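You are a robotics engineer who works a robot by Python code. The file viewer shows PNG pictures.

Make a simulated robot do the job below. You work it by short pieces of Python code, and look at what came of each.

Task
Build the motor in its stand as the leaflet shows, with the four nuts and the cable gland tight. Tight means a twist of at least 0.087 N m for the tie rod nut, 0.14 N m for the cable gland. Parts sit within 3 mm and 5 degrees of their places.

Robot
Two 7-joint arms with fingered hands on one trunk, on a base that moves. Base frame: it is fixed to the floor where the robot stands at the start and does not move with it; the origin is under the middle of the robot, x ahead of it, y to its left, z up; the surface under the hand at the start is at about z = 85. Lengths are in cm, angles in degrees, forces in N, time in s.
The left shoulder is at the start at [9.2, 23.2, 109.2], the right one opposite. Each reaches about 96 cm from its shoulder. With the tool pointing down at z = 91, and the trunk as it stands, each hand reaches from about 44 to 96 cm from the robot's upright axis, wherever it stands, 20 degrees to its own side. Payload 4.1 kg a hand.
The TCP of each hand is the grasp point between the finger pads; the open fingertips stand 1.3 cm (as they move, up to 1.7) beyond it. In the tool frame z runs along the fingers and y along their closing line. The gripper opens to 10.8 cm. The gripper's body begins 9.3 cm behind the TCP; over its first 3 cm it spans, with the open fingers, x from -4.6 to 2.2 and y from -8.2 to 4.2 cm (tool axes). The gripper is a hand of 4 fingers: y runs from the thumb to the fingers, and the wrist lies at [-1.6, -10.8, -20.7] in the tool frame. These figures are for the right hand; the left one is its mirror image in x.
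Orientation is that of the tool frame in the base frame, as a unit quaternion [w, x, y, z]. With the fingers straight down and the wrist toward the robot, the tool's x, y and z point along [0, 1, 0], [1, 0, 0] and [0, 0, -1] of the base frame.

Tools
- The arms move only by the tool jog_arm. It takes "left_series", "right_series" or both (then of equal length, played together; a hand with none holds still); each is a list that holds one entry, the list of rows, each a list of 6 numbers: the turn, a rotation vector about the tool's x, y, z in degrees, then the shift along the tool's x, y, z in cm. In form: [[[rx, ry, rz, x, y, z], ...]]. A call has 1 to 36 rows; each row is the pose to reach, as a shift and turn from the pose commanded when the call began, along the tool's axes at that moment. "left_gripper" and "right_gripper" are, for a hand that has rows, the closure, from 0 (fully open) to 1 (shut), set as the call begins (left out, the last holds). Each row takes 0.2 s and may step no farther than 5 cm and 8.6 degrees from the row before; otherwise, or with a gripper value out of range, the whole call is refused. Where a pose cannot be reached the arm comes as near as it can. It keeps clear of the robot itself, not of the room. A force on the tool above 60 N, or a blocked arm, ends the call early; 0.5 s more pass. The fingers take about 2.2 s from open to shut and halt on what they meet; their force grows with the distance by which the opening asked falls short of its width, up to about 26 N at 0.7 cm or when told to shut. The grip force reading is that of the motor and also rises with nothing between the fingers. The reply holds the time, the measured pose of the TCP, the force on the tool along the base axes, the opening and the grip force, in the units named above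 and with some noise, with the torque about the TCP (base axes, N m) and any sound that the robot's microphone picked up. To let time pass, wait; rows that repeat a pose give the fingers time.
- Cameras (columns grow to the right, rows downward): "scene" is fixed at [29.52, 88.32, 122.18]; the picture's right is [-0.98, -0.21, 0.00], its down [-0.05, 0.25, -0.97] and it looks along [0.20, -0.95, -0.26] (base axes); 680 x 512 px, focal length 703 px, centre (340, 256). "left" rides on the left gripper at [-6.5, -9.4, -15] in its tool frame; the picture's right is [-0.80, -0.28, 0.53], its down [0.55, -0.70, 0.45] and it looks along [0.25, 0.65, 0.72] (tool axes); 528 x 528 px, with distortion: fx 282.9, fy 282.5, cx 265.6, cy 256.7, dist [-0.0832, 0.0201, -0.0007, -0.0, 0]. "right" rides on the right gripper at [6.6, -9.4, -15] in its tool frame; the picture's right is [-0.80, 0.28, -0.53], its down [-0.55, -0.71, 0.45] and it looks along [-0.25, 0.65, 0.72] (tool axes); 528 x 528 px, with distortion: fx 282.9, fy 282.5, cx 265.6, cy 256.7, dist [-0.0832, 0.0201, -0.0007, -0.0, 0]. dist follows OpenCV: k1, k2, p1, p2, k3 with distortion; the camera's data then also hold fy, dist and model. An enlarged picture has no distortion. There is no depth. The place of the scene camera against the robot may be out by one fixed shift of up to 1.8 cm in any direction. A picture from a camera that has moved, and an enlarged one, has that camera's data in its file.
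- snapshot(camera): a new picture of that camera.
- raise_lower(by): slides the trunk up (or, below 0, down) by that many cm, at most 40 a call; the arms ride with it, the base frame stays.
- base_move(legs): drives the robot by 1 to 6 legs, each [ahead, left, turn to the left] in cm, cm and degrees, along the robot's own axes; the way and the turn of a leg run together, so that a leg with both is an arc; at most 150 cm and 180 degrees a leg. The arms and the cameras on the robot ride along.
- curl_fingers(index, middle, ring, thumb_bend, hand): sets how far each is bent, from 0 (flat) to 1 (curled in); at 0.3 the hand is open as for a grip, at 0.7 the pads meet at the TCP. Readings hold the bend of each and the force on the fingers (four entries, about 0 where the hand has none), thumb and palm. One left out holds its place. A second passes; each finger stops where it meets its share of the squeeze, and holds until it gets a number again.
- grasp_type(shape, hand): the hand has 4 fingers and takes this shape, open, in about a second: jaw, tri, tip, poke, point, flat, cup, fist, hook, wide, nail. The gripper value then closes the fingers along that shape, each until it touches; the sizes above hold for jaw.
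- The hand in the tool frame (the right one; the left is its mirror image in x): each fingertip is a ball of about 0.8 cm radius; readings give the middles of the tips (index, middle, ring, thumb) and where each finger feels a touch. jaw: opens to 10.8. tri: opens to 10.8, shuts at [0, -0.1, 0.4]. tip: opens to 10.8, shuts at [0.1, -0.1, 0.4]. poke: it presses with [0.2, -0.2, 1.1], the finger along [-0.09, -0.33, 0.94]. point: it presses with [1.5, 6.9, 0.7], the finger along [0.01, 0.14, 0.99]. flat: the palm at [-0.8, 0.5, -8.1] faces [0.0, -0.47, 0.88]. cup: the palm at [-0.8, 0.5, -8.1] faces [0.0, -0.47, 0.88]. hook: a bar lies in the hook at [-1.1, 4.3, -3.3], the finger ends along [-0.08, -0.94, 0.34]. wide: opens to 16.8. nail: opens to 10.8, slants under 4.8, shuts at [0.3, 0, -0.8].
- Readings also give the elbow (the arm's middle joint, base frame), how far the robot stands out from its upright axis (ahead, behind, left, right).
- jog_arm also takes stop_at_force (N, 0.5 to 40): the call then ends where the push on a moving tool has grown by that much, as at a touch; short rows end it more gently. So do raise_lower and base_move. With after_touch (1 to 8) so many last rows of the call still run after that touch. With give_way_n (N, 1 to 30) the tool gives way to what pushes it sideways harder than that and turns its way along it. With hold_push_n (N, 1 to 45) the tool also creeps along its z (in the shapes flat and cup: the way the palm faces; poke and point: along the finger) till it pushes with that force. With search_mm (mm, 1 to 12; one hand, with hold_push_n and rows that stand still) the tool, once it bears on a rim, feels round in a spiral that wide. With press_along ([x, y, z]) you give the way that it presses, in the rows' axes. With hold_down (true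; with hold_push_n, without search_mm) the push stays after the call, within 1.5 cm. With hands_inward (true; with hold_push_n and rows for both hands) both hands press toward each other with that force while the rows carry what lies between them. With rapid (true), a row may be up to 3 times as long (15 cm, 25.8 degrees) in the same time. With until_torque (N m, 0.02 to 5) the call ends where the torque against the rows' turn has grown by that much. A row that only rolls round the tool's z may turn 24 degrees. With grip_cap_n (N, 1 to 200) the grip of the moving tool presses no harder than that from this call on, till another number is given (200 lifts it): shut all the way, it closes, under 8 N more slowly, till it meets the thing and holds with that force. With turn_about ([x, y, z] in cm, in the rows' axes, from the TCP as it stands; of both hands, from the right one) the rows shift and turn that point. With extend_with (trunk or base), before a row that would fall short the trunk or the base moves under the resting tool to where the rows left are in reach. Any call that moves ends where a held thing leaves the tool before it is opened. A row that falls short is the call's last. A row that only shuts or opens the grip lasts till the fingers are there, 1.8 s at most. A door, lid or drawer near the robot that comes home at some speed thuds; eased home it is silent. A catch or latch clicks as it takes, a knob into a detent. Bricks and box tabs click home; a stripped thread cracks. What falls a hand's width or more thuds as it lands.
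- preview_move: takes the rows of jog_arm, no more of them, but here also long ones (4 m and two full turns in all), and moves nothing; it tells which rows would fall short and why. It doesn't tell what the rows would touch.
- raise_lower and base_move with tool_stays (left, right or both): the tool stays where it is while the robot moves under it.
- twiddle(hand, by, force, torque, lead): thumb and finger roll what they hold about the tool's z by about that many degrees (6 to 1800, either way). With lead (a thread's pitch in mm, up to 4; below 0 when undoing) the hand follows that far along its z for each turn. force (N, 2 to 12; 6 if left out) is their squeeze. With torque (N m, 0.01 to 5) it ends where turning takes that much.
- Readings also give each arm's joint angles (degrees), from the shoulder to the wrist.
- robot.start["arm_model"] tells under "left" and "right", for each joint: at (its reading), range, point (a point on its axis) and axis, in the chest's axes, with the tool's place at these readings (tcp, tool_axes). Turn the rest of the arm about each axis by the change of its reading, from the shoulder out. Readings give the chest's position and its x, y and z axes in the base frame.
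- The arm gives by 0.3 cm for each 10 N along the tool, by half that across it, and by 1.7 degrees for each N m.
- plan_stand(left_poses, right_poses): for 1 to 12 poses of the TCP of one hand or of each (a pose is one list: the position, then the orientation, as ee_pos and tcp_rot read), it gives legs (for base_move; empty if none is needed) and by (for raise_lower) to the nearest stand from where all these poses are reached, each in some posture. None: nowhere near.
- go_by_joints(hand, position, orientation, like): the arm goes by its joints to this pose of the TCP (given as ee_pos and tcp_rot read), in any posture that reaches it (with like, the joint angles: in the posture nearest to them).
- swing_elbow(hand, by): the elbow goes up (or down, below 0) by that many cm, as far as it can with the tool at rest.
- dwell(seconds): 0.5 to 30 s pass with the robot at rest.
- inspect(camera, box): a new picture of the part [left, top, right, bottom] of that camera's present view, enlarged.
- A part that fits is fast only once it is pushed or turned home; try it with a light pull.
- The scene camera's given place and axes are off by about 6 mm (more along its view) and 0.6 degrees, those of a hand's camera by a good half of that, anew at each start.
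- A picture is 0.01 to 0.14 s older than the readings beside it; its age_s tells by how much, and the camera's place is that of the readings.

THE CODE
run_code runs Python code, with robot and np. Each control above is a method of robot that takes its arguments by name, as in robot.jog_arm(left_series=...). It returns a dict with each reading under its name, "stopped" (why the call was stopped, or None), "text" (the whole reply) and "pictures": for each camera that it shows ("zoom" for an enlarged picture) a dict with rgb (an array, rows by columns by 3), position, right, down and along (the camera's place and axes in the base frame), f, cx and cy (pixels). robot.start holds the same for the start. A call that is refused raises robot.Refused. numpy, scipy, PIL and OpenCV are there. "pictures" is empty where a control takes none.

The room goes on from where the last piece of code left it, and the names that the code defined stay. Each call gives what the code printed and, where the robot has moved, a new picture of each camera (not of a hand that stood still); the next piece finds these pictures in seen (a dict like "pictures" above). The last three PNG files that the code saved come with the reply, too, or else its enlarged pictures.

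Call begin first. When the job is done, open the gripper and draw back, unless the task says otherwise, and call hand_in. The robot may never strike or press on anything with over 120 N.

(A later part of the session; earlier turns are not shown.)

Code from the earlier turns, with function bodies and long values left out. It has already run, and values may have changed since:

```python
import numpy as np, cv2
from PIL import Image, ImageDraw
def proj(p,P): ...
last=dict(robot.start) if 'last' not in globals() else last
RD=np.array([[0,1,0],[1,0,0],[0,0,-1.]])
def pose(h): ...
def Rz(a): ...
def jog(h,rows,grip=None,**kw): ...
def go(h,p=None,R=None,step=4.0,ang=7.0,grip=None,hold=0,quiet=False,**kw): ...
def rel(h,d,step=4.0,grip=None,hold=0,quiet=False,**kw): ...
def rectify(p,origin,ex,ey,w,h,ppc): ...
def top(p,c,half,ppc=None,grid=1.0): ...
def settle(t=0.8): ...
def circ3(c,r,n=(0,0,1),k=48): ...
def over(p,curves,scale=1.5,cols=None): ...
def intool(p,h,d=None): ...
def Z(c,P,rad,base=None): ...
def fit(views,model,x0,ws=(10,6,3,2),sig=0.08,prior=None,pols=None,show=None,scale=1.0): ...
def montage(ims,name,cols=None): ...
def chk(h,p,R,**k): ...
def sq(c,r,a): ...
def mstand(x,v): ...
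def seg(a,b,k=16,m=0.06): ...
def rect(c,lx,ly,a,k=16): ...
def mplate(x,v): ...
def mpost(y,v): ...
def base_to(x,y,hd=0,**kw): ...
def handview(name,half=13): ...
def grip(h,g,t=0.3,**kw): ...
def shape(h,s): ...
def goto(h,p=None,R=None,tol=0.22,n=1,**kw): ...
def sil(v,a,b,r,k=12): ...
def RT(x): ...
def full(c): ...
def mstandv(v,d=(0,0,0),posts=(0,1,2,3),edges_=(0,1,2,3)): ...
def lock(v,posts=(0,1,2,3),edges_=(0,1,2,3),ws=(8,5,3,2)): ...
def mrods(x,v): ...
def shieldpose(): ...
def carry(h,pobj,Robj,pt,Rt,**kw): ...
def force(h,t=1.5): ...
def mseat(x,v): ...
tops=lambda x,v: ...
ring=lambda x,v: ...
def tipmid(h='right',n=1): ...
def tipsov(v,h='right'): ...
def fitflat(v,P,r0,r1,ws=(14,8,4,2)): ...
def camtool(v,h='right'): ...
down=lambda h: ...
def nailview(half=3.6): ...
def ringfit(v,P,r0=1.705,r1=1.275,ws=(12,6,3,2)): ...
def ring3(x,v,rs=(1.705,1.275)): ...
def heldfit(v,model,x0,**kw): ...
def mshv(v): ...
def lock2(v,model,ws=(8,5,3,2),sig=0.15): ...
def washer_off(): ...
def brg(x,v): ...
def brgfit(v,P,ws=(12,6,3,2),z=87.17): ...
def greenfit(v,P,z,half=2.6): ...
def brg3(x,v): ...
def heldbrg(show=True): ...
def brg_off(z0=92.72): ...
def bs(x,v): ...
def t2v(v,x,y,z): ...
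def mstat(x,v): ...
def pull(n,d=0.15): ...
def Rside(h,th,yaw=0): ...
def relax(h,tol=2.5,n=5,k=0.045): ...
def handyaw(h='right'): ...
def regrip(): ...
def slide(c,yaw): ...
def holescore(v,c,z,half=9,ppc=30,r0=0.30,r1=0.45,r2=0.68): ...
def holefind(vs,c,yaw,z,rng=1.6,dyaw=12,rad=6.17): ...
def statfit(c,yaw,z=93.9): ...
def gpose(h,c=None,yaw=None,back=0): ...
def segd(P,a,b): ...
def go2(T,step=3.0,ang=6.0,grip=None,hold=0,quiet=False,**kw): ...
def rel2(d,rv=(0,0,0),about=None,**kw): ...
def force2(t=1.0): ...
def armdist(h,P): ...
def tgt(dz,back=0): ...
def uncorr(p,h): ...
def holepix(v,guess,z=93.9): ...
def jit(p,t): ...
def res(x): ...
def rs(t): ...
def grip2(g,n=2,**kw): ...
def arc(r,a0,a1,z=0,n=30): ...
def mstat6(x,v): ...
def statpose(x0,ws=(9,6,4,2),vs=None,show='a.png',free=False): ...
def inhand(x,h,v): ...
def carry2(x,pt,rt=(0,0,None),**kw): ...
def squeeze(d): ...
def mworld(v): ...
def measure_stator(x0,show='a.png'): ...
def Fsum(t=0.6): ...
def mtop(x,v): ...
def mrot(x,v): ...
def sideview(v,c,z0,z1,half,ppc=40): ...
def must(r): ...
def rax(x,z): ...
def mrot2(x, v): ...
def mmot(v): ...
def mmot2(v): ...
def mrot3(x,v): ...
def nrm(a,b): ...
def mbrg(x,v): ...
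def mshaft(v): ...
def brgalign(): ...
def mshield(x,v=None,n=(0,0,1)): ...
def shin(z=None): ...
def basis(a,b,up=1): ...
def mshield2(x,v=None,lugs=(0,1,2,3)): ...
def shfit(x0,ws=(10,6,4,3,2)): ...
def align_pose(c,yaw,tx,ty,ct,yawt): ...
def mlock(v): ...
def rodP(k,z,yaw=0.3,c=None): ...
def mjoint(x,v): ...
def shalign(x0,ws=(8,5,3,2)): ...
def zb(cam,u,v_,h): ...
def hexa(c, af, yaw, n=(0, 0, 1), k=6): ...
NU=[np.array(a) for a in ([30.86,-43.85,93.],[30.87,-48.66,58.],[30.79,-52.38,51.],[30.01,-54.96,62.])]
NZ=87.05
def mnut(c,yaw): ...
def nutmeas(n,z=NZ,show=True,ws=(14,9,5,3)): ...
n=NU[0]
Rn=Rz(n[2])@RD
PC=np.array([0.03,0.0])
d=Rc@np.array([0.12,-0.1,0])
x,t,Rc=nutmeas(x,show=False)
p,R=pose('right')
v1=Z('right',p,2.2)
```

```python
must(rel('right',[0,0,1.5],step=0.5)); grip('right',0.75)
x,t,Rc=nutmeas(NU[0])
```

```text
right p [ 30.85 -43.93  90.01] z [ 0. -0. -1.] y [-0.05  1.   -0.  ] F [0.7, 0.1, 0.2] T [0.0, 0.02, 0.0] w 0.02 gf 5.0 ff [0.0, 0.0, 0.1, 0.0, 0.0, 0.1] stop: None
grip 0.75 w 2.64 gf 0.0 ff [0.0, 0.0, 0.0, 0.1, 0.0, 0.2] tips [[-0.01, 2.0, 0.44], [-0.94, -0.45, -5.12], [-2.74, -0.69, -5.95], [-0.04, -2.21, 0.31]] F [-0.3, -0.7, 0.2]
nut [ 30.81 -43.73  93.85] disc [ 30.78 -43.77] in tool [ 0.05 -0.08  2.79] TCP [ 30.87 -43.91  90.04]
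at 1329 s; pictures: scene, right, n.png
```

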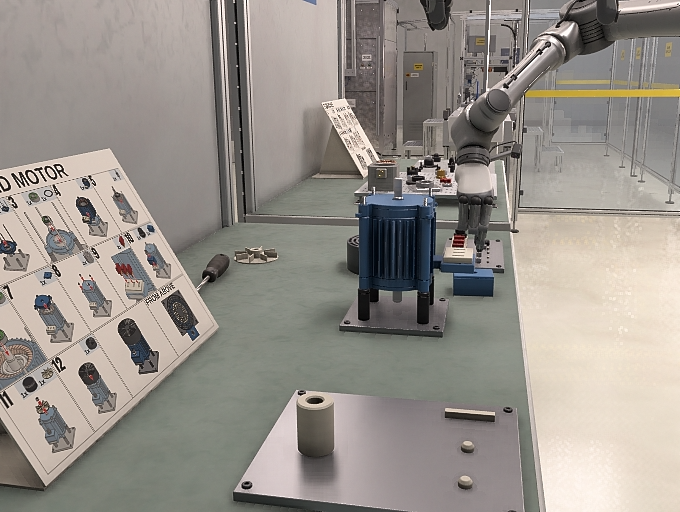

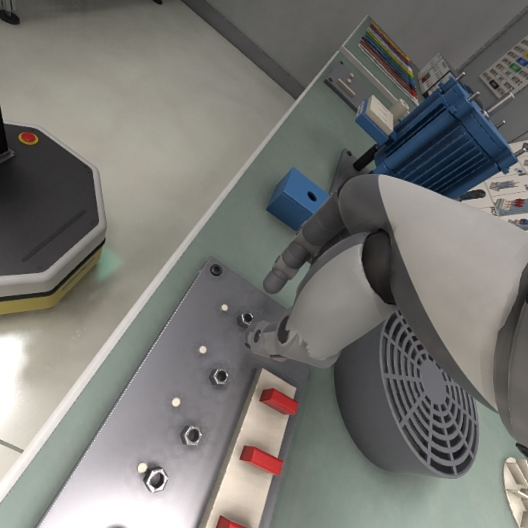

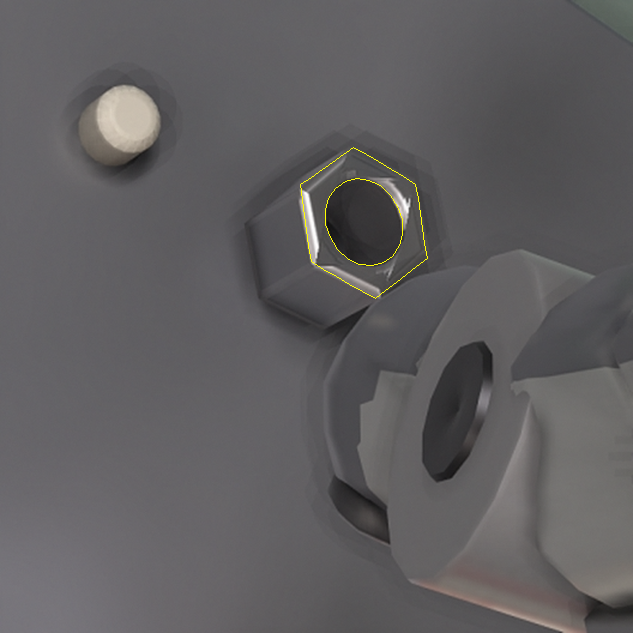

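```python
must(rel('right',[0,0,1.5],step=0.8)); shape('right','nail'); grip('right',0.81,0.8)
PCn=np.array([0.17,-0.02])
must(rel('right',[0,0,-3.6],step=1)); settle(0.5)
x,t,Rc=nutmeas(NU[0],show=False)
d=Rc@np.r_[t[:2]-PCn,0]; p=pose('right')[0]
must(rel('right',[d[0],d[1],86.8-p[2]],step=0.3,stop_at_force=2.5)); settle(0.5)
x,t,Rc=nutmeas(NU[0])
```

```text
right p [ 30.92 -43.91  91.58] z [ 0. -0. -1.] y [-0.05  1.   -0.  ] F [0.2, 1.0, 0.1] T [-0.01, -0.02, -0.01] w 2.64 gf 0.0 ff [0.1, 0.0, 0.0, 0.1, 0.0, 0.0] stop: None
grip 0.81 w 1.89 gf 0.0 ff [0.1, 0.0, 0.0, 0.0, 0.1, 0.1] tips [[0.22, 1.72, -0.66], [-0.94, -0.45, -5.12], [-2.7, -0.77, -6.04], [-0.03, -1.78, -0.96]] F [0.3, -0.3, 0.0]
right p [ 30.96 -43.79  87.79] z [ 0. -0. -1.] y [-0.05  1.   -0.  ] F [0.0, 0.1, 0.0] T [0.0, 0.03, 0.0] w 1.89 gf 0.0 ff [0.1, 0.0, 0.0, 0.0, 0.1, 0.1] stop: None
nut [ 30.78 -43.75  92.52] disc [ 30.74 -43.78] in tool [ 0.11 -0.07  0.77] TCP [ 30.96 -43.8   87.79]
right p [ 31.05 -43.86  86.87] z [ 0. -0. -1.] y [-0.05  1.   -0.  ] F [-0.7, -1.1, -0.4] T [0.01, 0.01, 0.01] w 1.89 gf 0.1 ff [0.1, 0.1, 0.1, 0.0, 0.0, 0.0] stop: None
nut [ 30.69 -43.85  92.34] disc [ 30.64 -43.88] in tool [ 0.15 -0.09 -0.3 ] TCP [ 31.04 -43.86  86.87]
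at 1337 s; pictures: scene, right, n.png
```

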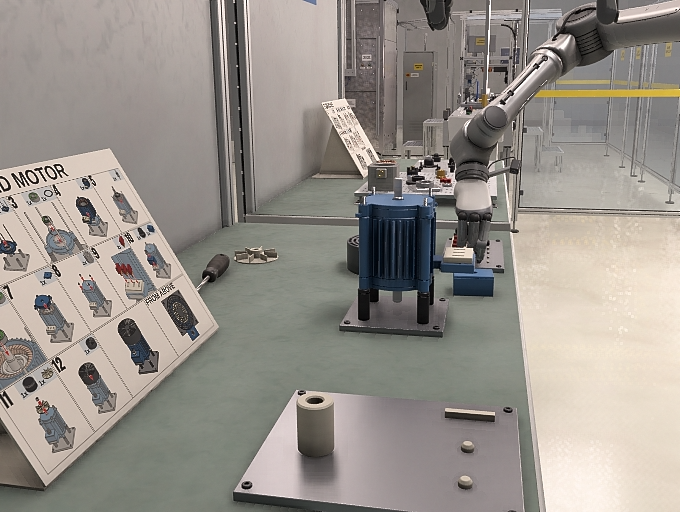

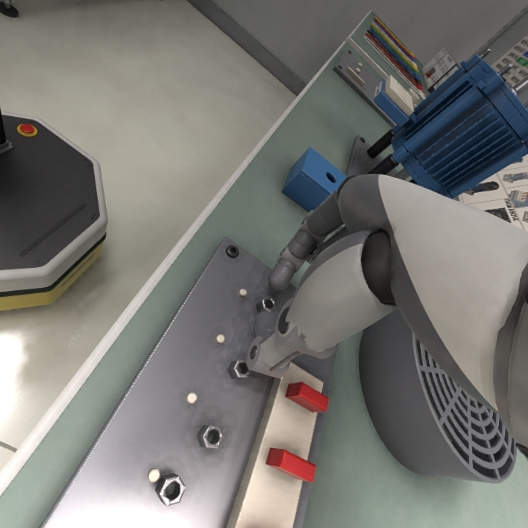

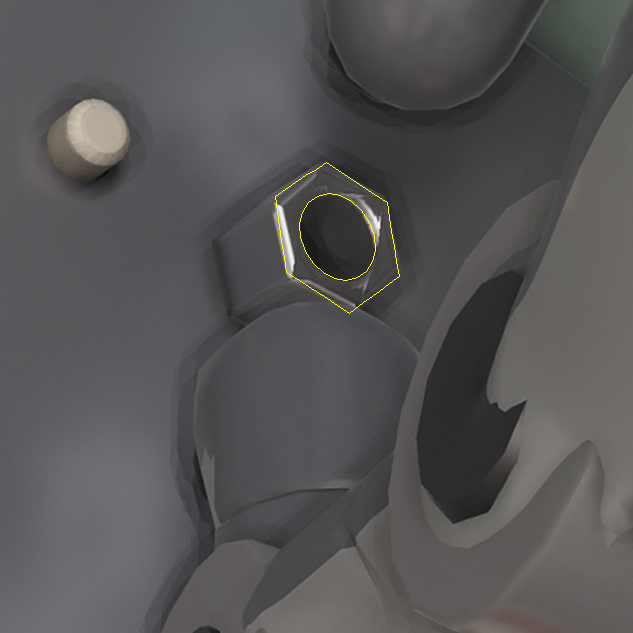

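```python
r=jog('right',[[0]*6]*10,hold_push_n=3); print(r['stopped'],pose('right')[0],r['right_wrist_force'],r['right_finger forces'],r['right_fingertips'])
r=jog('right',[[0]*6]*8,grip=1.0,grip_cap_n=5,hold_push_n=3); print(r['stopped'],pose('right')[0],r['right_wrist_force'],r['right_finger forces'],r['right_gripper_width'],r['right_fingertips'],r['right_touch'])
p,R=pose('right'); v1=Z('right',p+[0,0,0.5],2.2)
r=rel('right',[0,0,2.4],step=0.8); force('right',0.6); print(last['right_fingertips'],last['right_touch'])
p,R=pose('right'); v2=Z('right',p+[0,0,0.5],2.2)
montage([v1['rgb'],v2['rgb']],'a.png')
```

```text
None [ 31.04 -43.93  86.04] [-0.8, 0.8, 3.7] [2.9, 0.1, 0.0, 0.0, 0.0, 0.0] [[0.17, 1.82, -0.8], [-0.94, -0.45, -5.12], [-2.7, -0.77, -6.04], [0.1, -1.81, -0.94]]
None [ 31.01 -43.96  86.02] [0.5, 0.2, 2.2] [6.4, 0.0, 0.0, 0.0, 5.1, 0.0] 0.56 [[0.3, 1.14, -0.78], [-0.91, -0.33, -6.19], [-2.67, -0.61, -6.82], [0.21, -1.1, -0.98]] [[0.36, 0.6, -0.59], None, None, [0.21, -0.51, -0.74]]
right p [ 30.78 -43.79  88.16] z [ 0. -0. -1.] y [-0.05  1.   -0.  ] F [-0.5, 1.4, 0.5] T [0.01, 0.02, -0.05] w 0.52 gf 5.3 ff [4.5, 0.0, 0.0, 0.0, 4.5, 0.0] stop: None
right p [ 30.78 -43.79  88.16] Fmean [-0.6, -0.5, 0.6] T [-0.01, -0.02, 0.0] ff [4.6, 0.0, 0.0, 0.0, 4.5, 0.1] w 0.52
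[[0.3, 1.14, -0.78], [-0.91, -0.33, -6.19], [-2.67, -0.61, -6.82], [0.21, -1.04, -0.8]] [[0.3, 0.5, -0.87], None, None, [0.22, -0.49, -0.85]]
at 1345 s; pictures: scene, right, a.png
```

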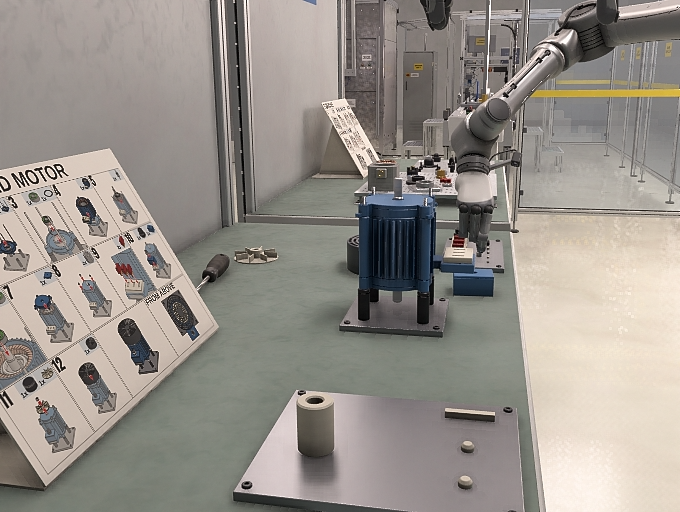

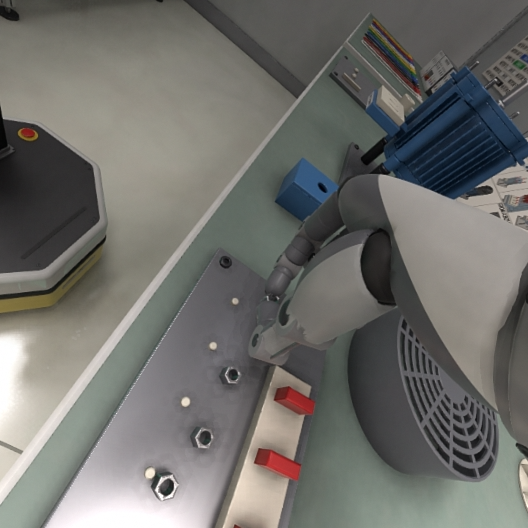

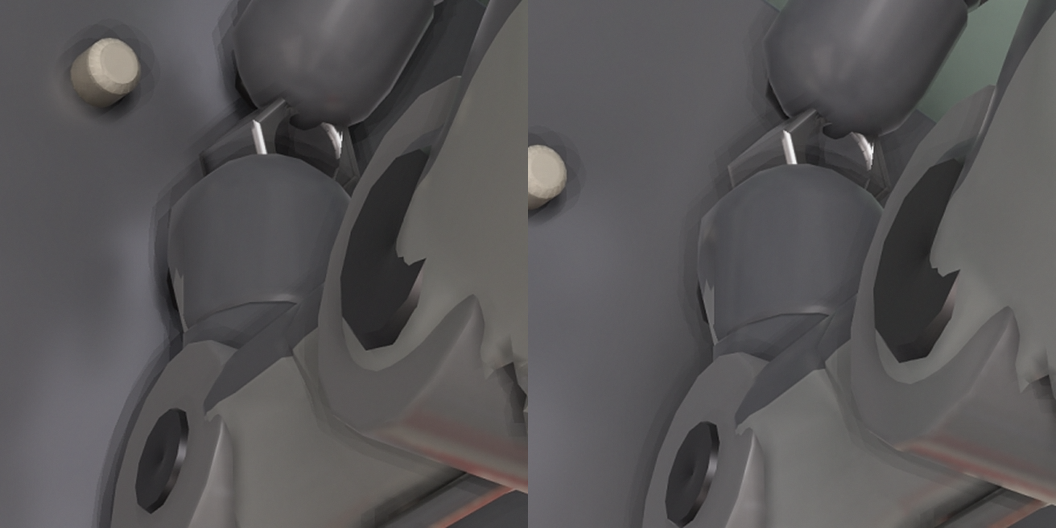

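```python
p,R=pose('right')
must(go('right',[p[0],p[1],110],R,step=2.5))
P1=rodP(1,104.33); print(P1)
must(go('right',[P1[0],P1[1]-0.25,110],RD,step=3,ang=6)); must(go('right',[P1[0],P1[1]-0.25,105.6],RD,step=1.0)); settle(0.6)
p,R=pose('right'); print(last['right_fingertips'],last['right_touch'],last['right_gripper_width'])
vs=Z('scene',[P1[0],P1[1],105.2],2.6); vr=Z('right',[P1[0],P1[1],105.2],2.6)
montage([sideview(vs,P1,102.5,108,2.75,120),vr['rgb']],'a.png')
```

```text
right p [ 30.91 -43.77 110.1 ] z [ 0. -0. -1.] y [-0.05  1.   -0.  ] F [-0.3, -0.4, 0.3] T [-0.02, 0.02, 0.01] w 0.51 gf 4.8 ff [4.9, 0.0, 0.1, 0.0, 4.9, 0.0] stop: None
[ 37.98  -8.41 104.33]
right p [ 37.99  -8.82 109.98] z [ 0.  0. -1.] y [1. 0. 0.] F [-0.2, -0.1, -0.2] T [-0.02, 0.05, -0.02] w 0.52 gf 4.9 ff [5.0, 0.0, 0.0, 0.1, 5.0, 0.0] stop: None
right p [ 37.94  -8.47 105.67] z [-0.  0. -1.] y [1. 0. 0.] F [0.2, 0.2, -0.5] T [-0.02, 0.01, 0.0] w 0.53 gf 4.6 ff [4.9, 0.0, 0.0, 0.0, 4.9, 0.0] stop: None
[[0.25, 0.99, -0.79], [-0.91, -0.33, -6.19], [-2.67, -0.61, -6.82], [0.19, -1.08, -0.92]] [[0.36, 0.52, -0.68], None, None, [0.28, -0.53, -0.75]] 0.47
at 1353 s; pictures: scene, right, a.png
```

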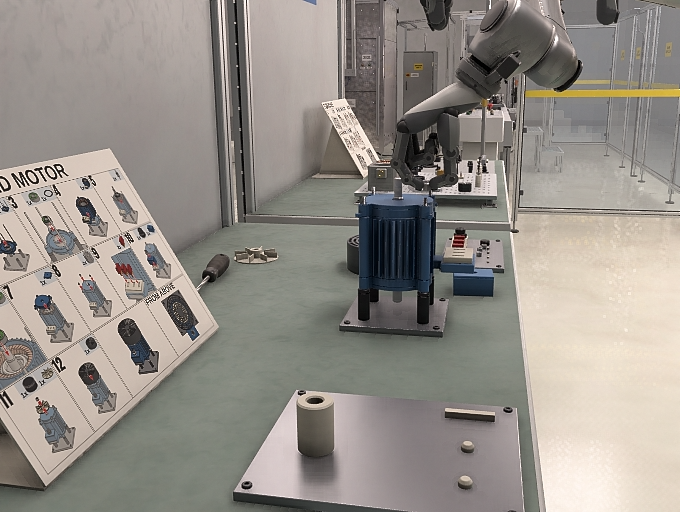

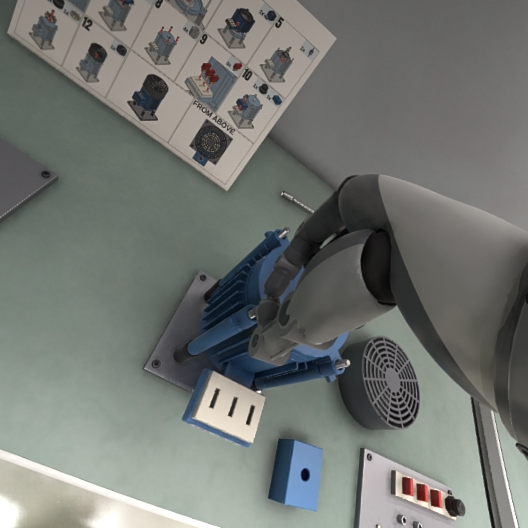

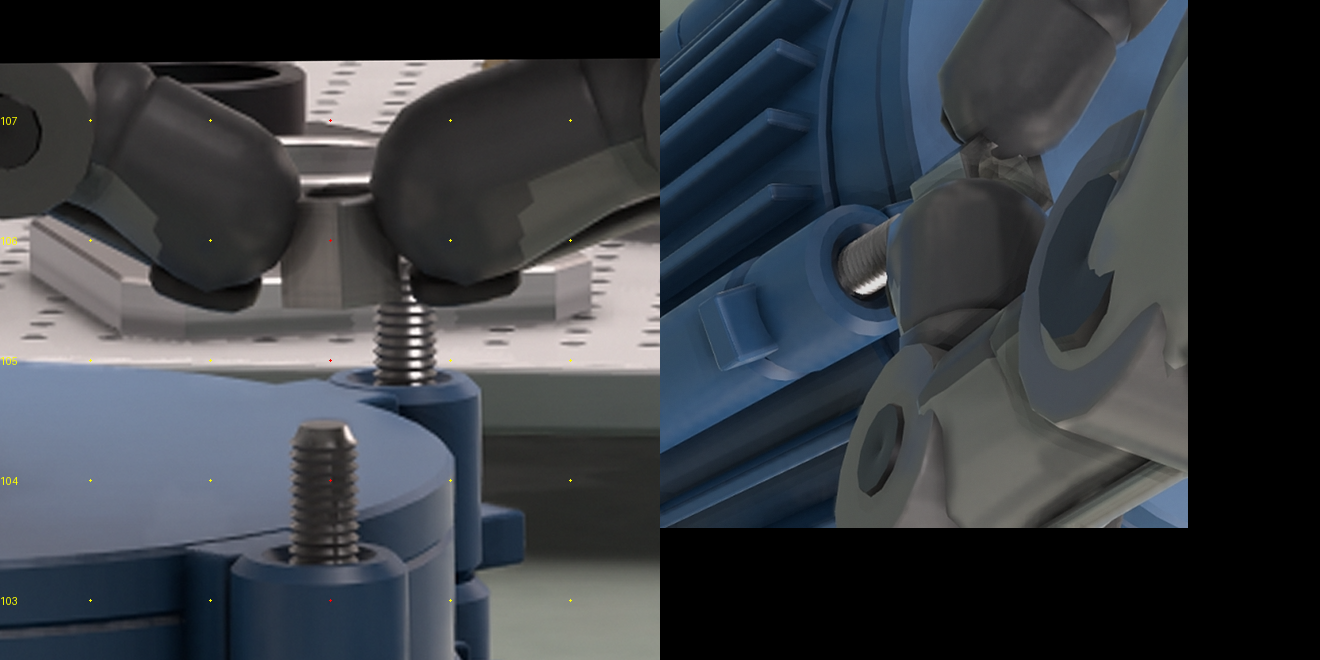

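```python
def prism(c,yaw,h=0.9,af=1.0,R=np.eye(3)):
    # c = centre of the top; R columns: x,y,down
    Rr=af/np.sqrt(3); T=[np.array(c)+R@(Rr*np.array([np.cos(a),np.sin(a),0])) for a in np.radians(yaw+30+60*np.arange(7))]
    B=[t+R@np.array([0,0,h]) for t in T]
    return [np.array(T),np.array(B)]+[np.array([t,b]) for t,b in zip(T[:6],B[:6])]
vr=Z('right',[P1[0],P1[1],105.6],1.6)
q=intool(vr,'right')
def bright(v,g=2.0):
    w=dict(v); a=np.asarray(v['rgb']).astype(float); w['rgb']=np.clip(255*(a/160)**(1/1.3)*1.1,0,255).astype(np.uint8); return w
ims=[np.array(Image.fromarray(bright(q)['rgb']).resize((792,792),Image.LANCZOS)),over(bright(q),prism([0.25,-0.05,-0.72],90),1.5)]
montage(ims,'a.png')
```

```text
at 1353 s; pictures: a.png
```

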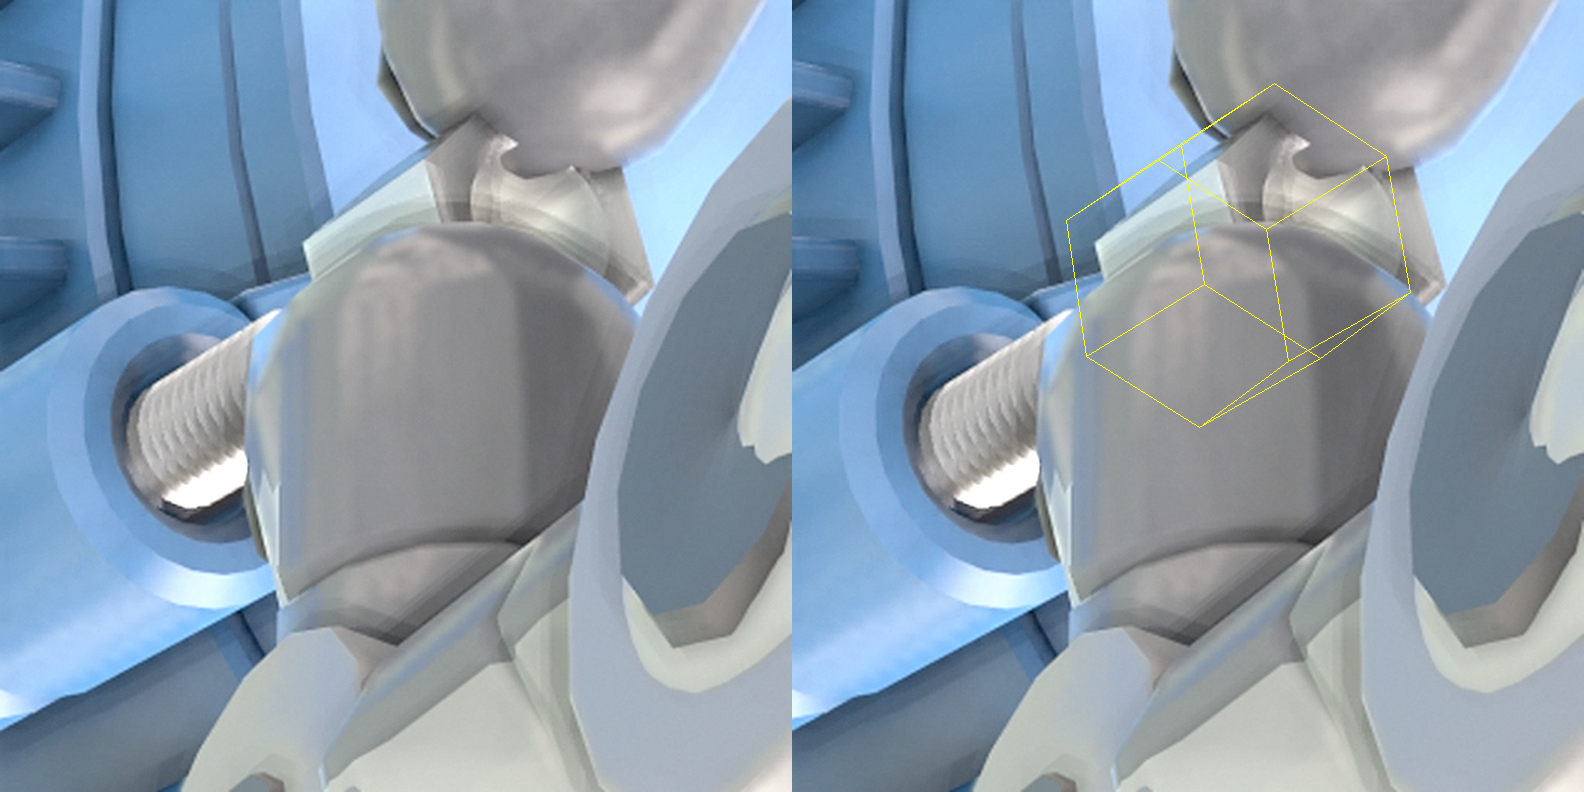

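```python
from scipy.optimize import least_squares
pts={('T',5):None}
def pv(x,kind,i):
    P=prism([x[0],x[1],-0.72],x[2]); return P[0 if kind=='T' else 1][i]
# find which vertex indices correspond
P=prism([0.25,-0.05,-0.72],90)
print(np.round((proj(q,P[0][:6])+.5)*1.5),np.round((proj(q,P[1][:6])+.5)*1.5))
```

```text
[[595. 157.]
 [619. 293.]
 [529. 359.]
 [413. 285.]
 [390. 146.]
 [483.  84.]] [[475. 230.]
 [497. 362.]
 [408. 428.]
 [295. 357.]
 [275. 221.]
 [366. 160.]]
at 1353 s; pictures: none, as the robot has not moved
```

```python
obs=[('T',1,(651,287)),('T',4,(422,162)),('B',4,(303,245)),('T',0,(621,168))]
f=lambda x: np.concatenate([np.ravel((np.atleast_2d(proj(q,pv(x,k,i)))+.5)*1.5-np.array(uv)) for k,i,uv in obs])
s=least_squares(f,[0.1,-0.05,90]); print(s.x,np.round(s.fun))
NT=np.r_[s.x[:2],-0.72]
def mlug(c,v):
    # c: rod axis at the lug's top
    d=np.array(v['position'])-c; a=np.degrees(np.arctan2(d[1],d[0]))
    return [c+arc(0.67,a-100,a+100),c+arc(0.47,a-100,a+100),c+[0,0,-0.12]+arc(0.79,a-80,a+80)]+sil(v,c+[0,0,0.05],c+[0,0,0.3],0.28,4)
def rodmeas(k,ws=(16,10,6,3),show=True,x0=None):
    P=rodP(k,103.28); vr=Z('right',P+[0,0,1.0],2.4)
    x=fit([vr],lambda x,v:mlug(np.array([x[0],x[1],103.28]),v),P[:2] if x0 is None else x0,ws=ws,sig=0.001)
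    pc,Rc=camtool(vr); c=np.r_[x,103.28]; nb=pc+Rc@(NT+[0,0,0.9])
    print('rod',x,'nut bottom',nb,'nut-rod',nb[:2]-x,'tool z',Rc[:,2])
    im=over(vr,mlug(c,vr)+prism(pc+Rc@NT,90,R=Rc)[:2],1.3)
    return nb[:2]-x,im,vr
d,im,vr=rodmeas(1); montage([im],'a.png')
```

```text
[ 0.1  -0.01 85.93] [ 2.  8. -2.  4.  1. -4. -1. -8.]
rod [38.1  -8.45] nut bottom [ 37.84  -8.3  105.47] nut-rod [-0.26  0.16] tool z [-0.  0. -1.]
at 1353 s; pictures: a.png
```

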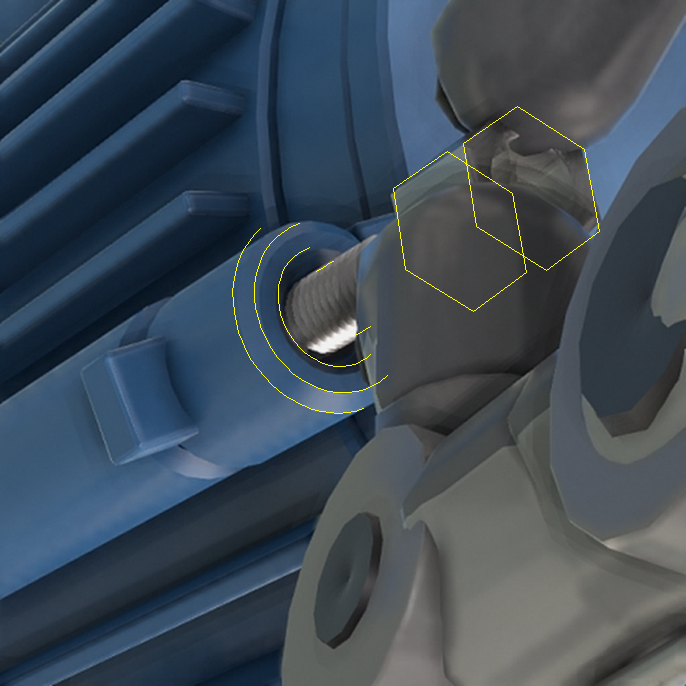

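```python
must(rel('right',[0.14,-0.08,-0.75],step=0.2,stop_at_force=2)); settle(0.5)
def nutcheck(k,zc=104.6):
    P=rodP(k,104.33)
    d,im,vr=rodmeas(k)
    vs=Z('scene',[P[0],P[1],zc],2.0)
    montage([sideview(vs,P,zc-2,zc+2,2.0,160),im],'a.png'); return d
d=nutcheck(1)
```

```text
right p [ 38.05  -8.62 104.96] z [ 0.  0. -1.] y [ 1. -0.  0.] F [-0.1, -0.5, 0.4] T [-0.03, -0.01, 0.0] w 0.42 gf 5.0 ff [4.9, 0.0, 0.1, 0.1, 4.9, 0.0] stop: None
rod [38.04 -8.41] nut bottom [ 38.04  -8.54 104.74] nut-rod [-0.   -0.12] tool z [-0.  0. -1.]
at 1356 s; pictures: scene, right, a.png
```

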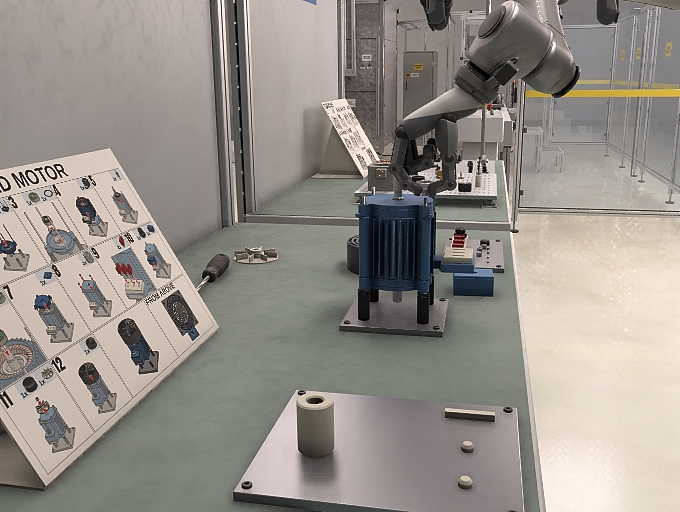

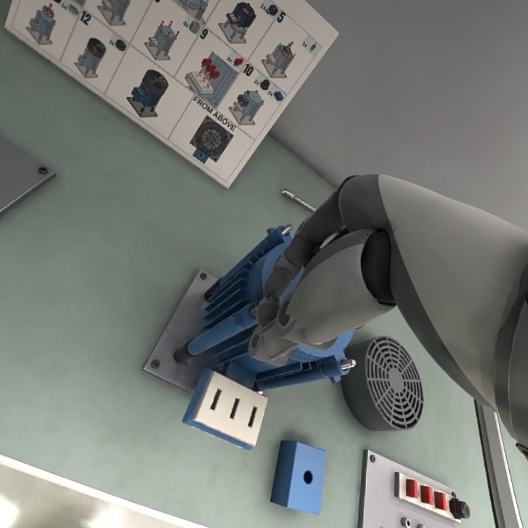

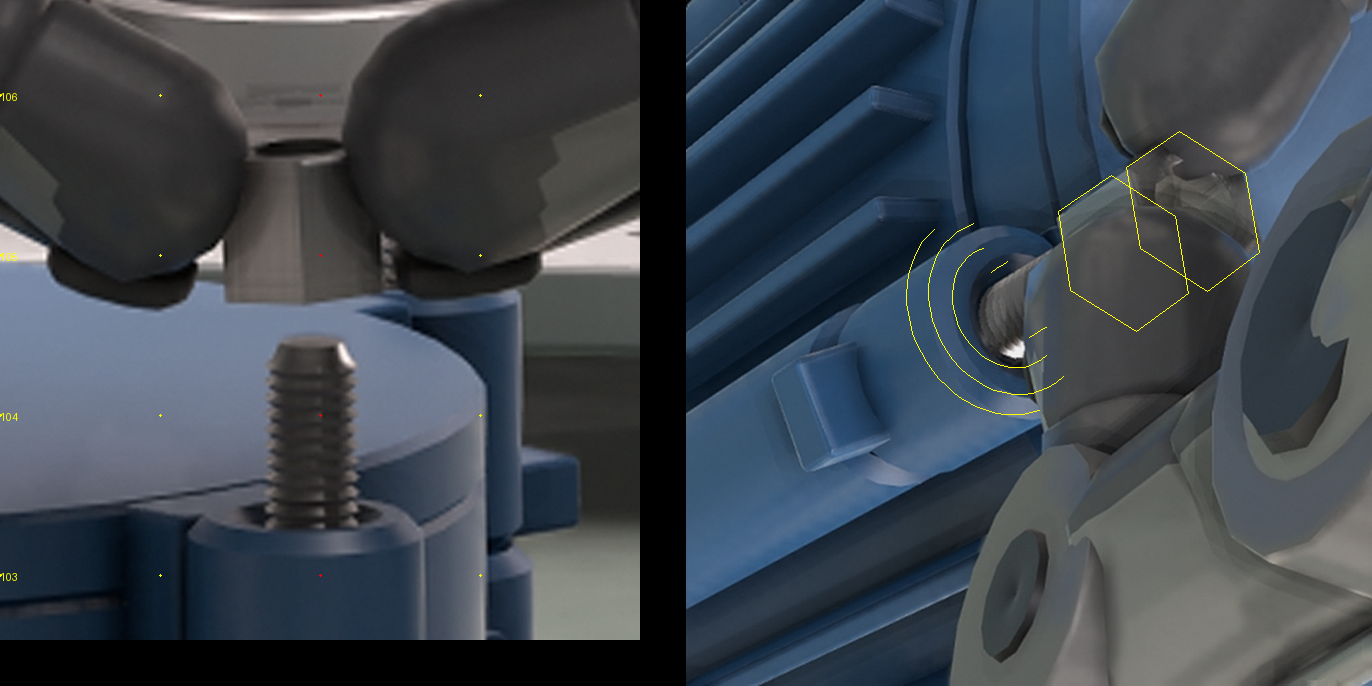

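```python
r=rel('right',[-0.03,0.09,-0.1],step=0.1,stop_at_force=2)
r=rel('right',[0,0,-0.7],step=0.08,stop_at_force=1.8); force('right',0.6); print(last['right_fingertips'],last['right_touch'])
d=nutcheck(1)
```

```text
right p [ 38.11  -8.51 104.85] z [-0.  0. -1.] y [ 1.  0. -0.] F [0.0, -0.2, -0.3] T [-0.02, -0.02, 0.02] w 0.5 gf 5.4 ff [5.1, 0.0, 0.0, 0.0, 4.9, 0.0] stop: None
right p [ 38.09  -8.51 104.26] z [-0.  0. -1.] y [ 1.  0. -0.] F [-0.5, -0.1, 0.5] T [-0.01, -0.02, 0.02] w 0.5 gf 4.3 ff [4.8, 0.0, 0.0, 0.1, 4.6, 0.1] stop: None
right p [ 38.1   -8.51 104.26] Fmean [0.0, -1.1, 0.7] T [0.0, -0.01, 0.0] ff [4.8, 0.0, 0.0, 0.1, 4.8, 0.0] w 0.5
[[0.25, 0.99, -0.79], [-0.91, -0.33, -6.19], [-2.67, -0.61, -6.82], [0.22, -1.23, -0.91]] [[0.29, 0.59, -0.62], None, None, [0.25, -0.4, -0.75]]
rod [38.06 -8.35] nut bottom [ 38.09  -8.43 104.08] nut-rod [ 0.03 -0.08] tool z [-0.  0. -1.]
at 1359 s; pictures: scene, right, a.png
```

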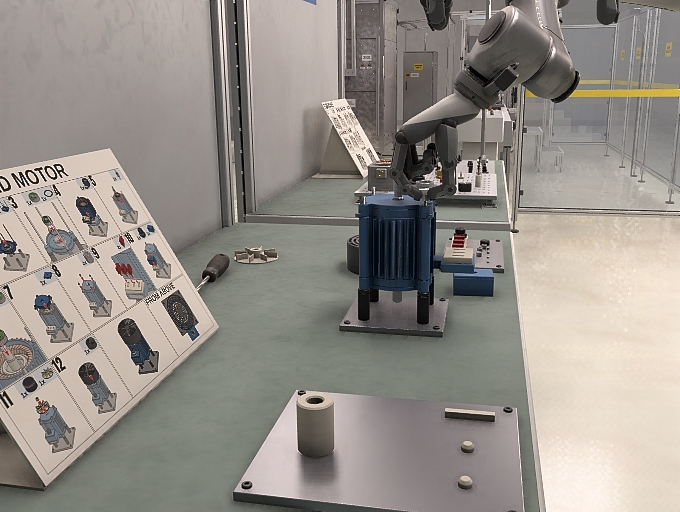

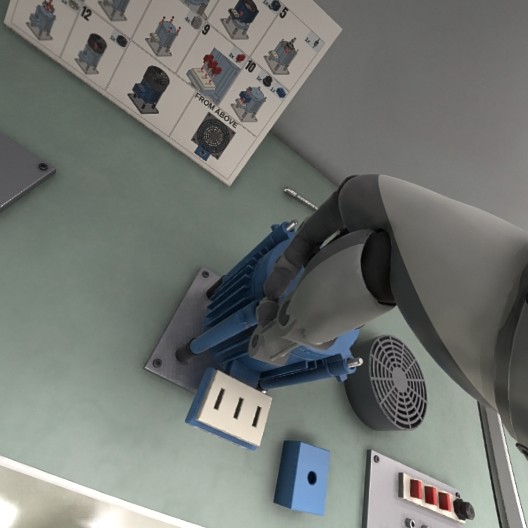

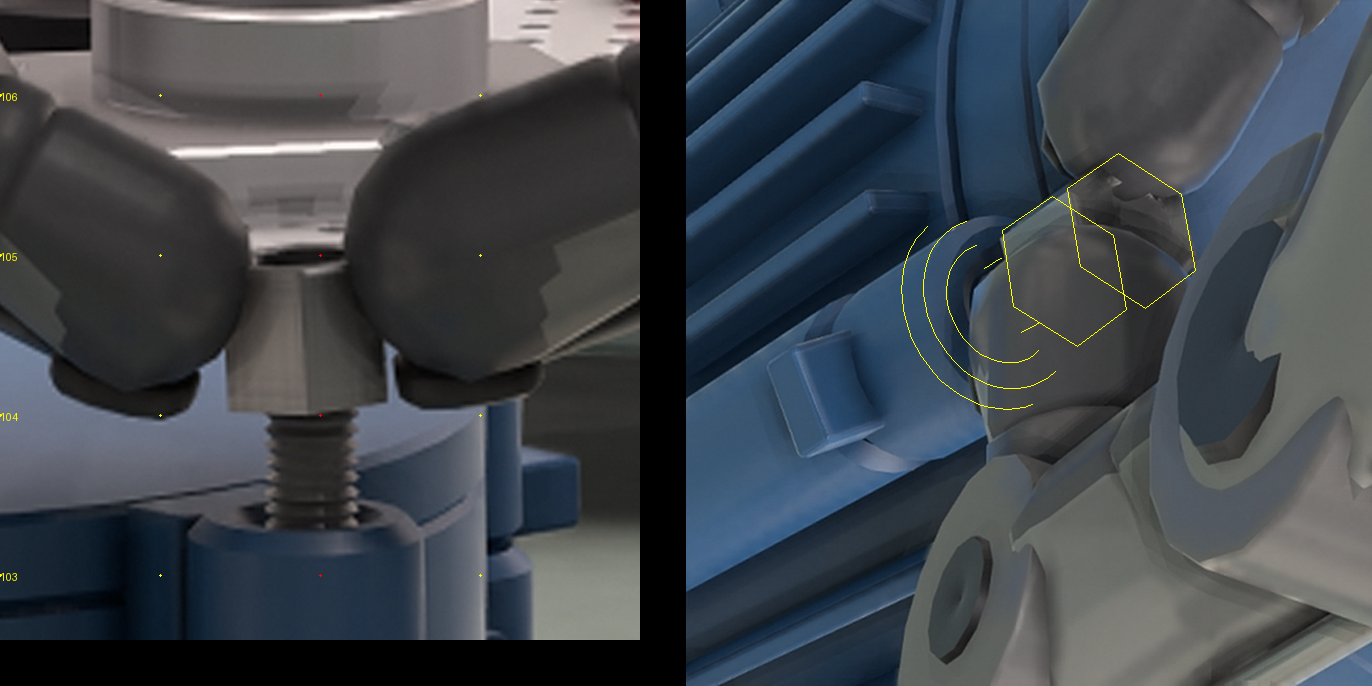

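```python
r=rel('right',[0,0,-0.5],step=0.06,stop_at_force=1.8); force('right',0.6); print(last['right_fingertips'],last['right_touch'])
d=nutcheck(1)
```

```text
right p [ 38.06  -8.54 104.24] z [-0.  0. -1.] y [ 1.  0. -0.] F [-0.8, 0.8, 0.0] T [0.01, 0.02, -0.03] w 0.33 gf 4.8 ff [4.1, 0.0, 0.1, 0.1, 4.5, 0.0] stop: stopped in row 2 (right hand): the force on the tool changed by as much as was asked; the commanded pose now lies on the row's line, as far along as the tool got
right p [ 38.08  -8.53 104.26] Fmean [-0.7, 0.5, 0.6] T [0.0, -0.02, 0.01] ff [2.4, 0.1, 0.1, 0.0, 3.0, 0.0] w 0.25
[[0.28, 0.87, -0.77], [-0.91, -0.39, -5.94], [-2.77, -0.57, -6.76], [0.18, -1.05, -0.77]] [[0.0, 0.58, -0.23], None, None, [-0.04, -0.45, -0.04]]
rod [38.  -8.4] nut bottom [ 38.08  -8.45 104.06] nut-rod [ 0.08 -0.05] tool z [-0.  0. -1.]
at 1360 s; pictures: scene, a.png
```

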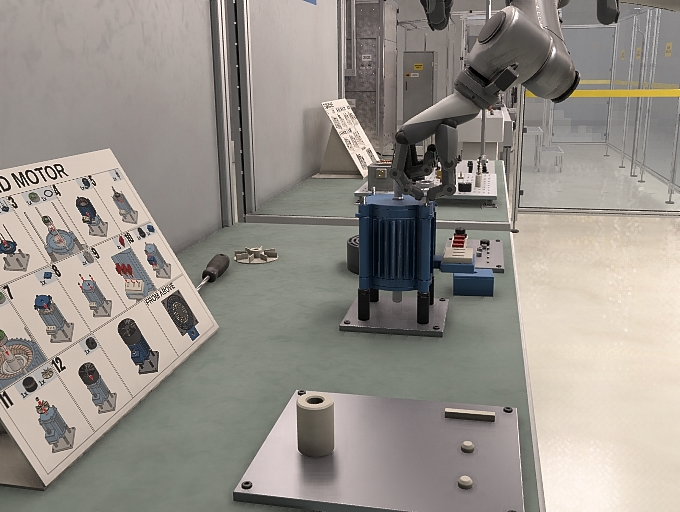

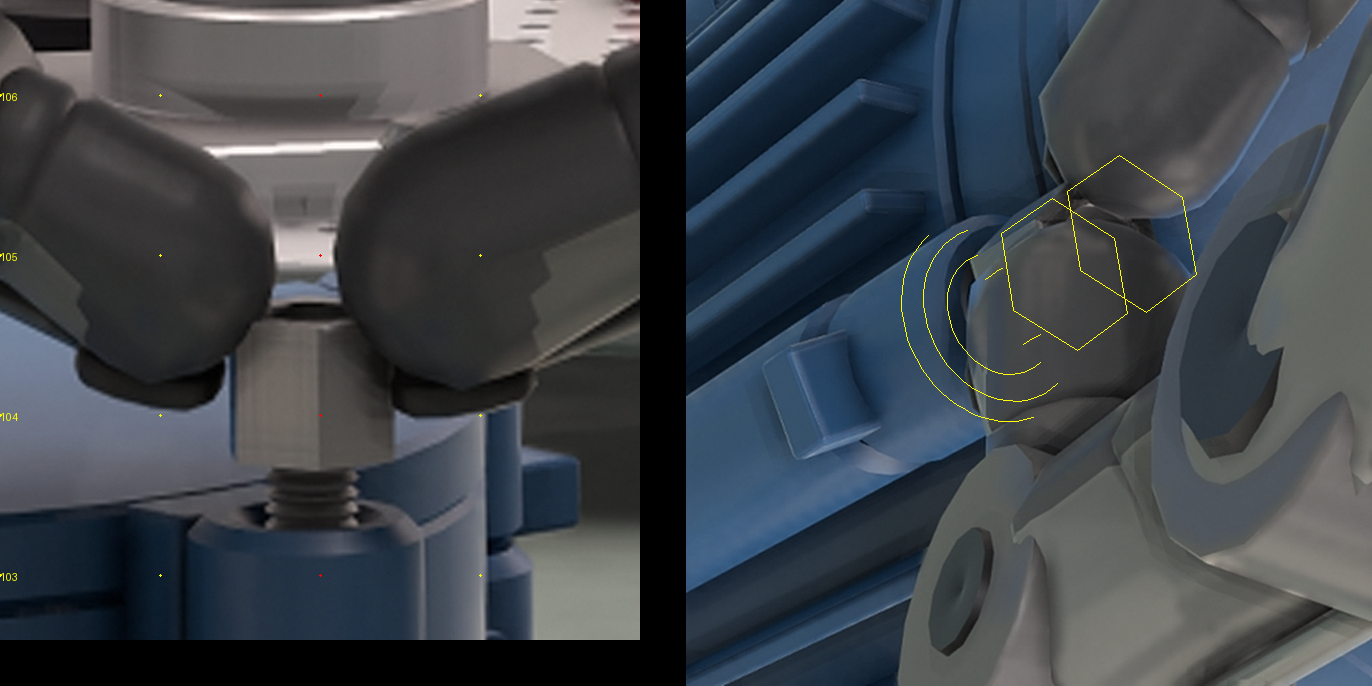

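```python
grip('right',0.82); must(rel('right',[0,0,4.5],step=1.0)); shape('right','tip'); grip('right',0.78)
Rk=Rz(45)@RD
print(chk('right',[P1[0],P1[1],104.7],Rk))
must(go('right',[P1[0],P1[1],109],Rk,step=1.5,ang=7)); must(go('right',[P1[0]+0.05,P1[1],106.6],Rk,step=0.8)); settle(0.6)
vr=Z('right',[P1[0],P1[1],104.2],2.2); vs=Z('scene',[P1[0],P1[1],105],3)
montage([top(vr,[P1[0],P1[1],104.62],1.5,150,0.5),vr['rgb'],sideview(vs,P1,102.5,108,2.75,90)],'a.png'); print(camtool(vr)[0])
```

```text
grip 0.82 w 1.93 gf 0.1 ff [0.1, 0.0, 0.0, 0.1, 0.0, 0.1] tips [[0.23, 1.71, -0.82], [-0.95, -0.35, -5.17], [-2.69, -0.79, -6.05], [0.12, -1.84, -0.9]] F [0.1, 0.2, -0.7]
right p [ 38.24  -8.65 108.79] z [ 0.  0. -1.] y [1. 0. 0.] F [-0.9, 0.2, 0.4] T [-0.03, -0.01, 0.03] w 1.93 gf 0.1 ff [0.0, 0.0, 0.1, 0.0, 0.0, 0.1] stop: None
grip 0.78 w 2.38 gf 0.0 ff [0.0, 0.0, 0.1, 0.1, 0.0, 0.0] tips [[0.08, 1.93, 0.43], [-0.89, -0.4, -5.03], [-2.64, -0.77, -5.88], [-0.12, -1.97, 0.28]] F [-0.4, 0.1, -0.9]
chk [ 37.98  -8.41 104.7 ] q [ 80.  29. -79. 100.  54. -57.  52.] e0.00 m44 minz 103.5 elbow [ 21. -50. 127.]
True
right p [ 37.86  -8.62 109.11] z [-0.   -0.01 -1.  ] y [ 0.71  0.7  -0.01] F [0.0, 0.0, 0.5] T [0.01, -0.02, 0.02] w 2.38 gf 0.0 ff [0.0, 0.0, 0.0, 0.0, 0.0, 0.0] stop: None
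right p [ 38.17  -8.3  106.43] z [ 0.    0.01 -1.  ] y [0.71 0.71 0.01] F [0.0, -0.2, -0.3] T [0.01, -0.04, -0.01] w 2.38 gf 0.1 ff [0.0, 0.0, 0.1, 0.1, 0.0, 0.1] stop: None
[ 38.15  -8.17 106.52]
at 1371 s; pictures: scene, right, a.png
```

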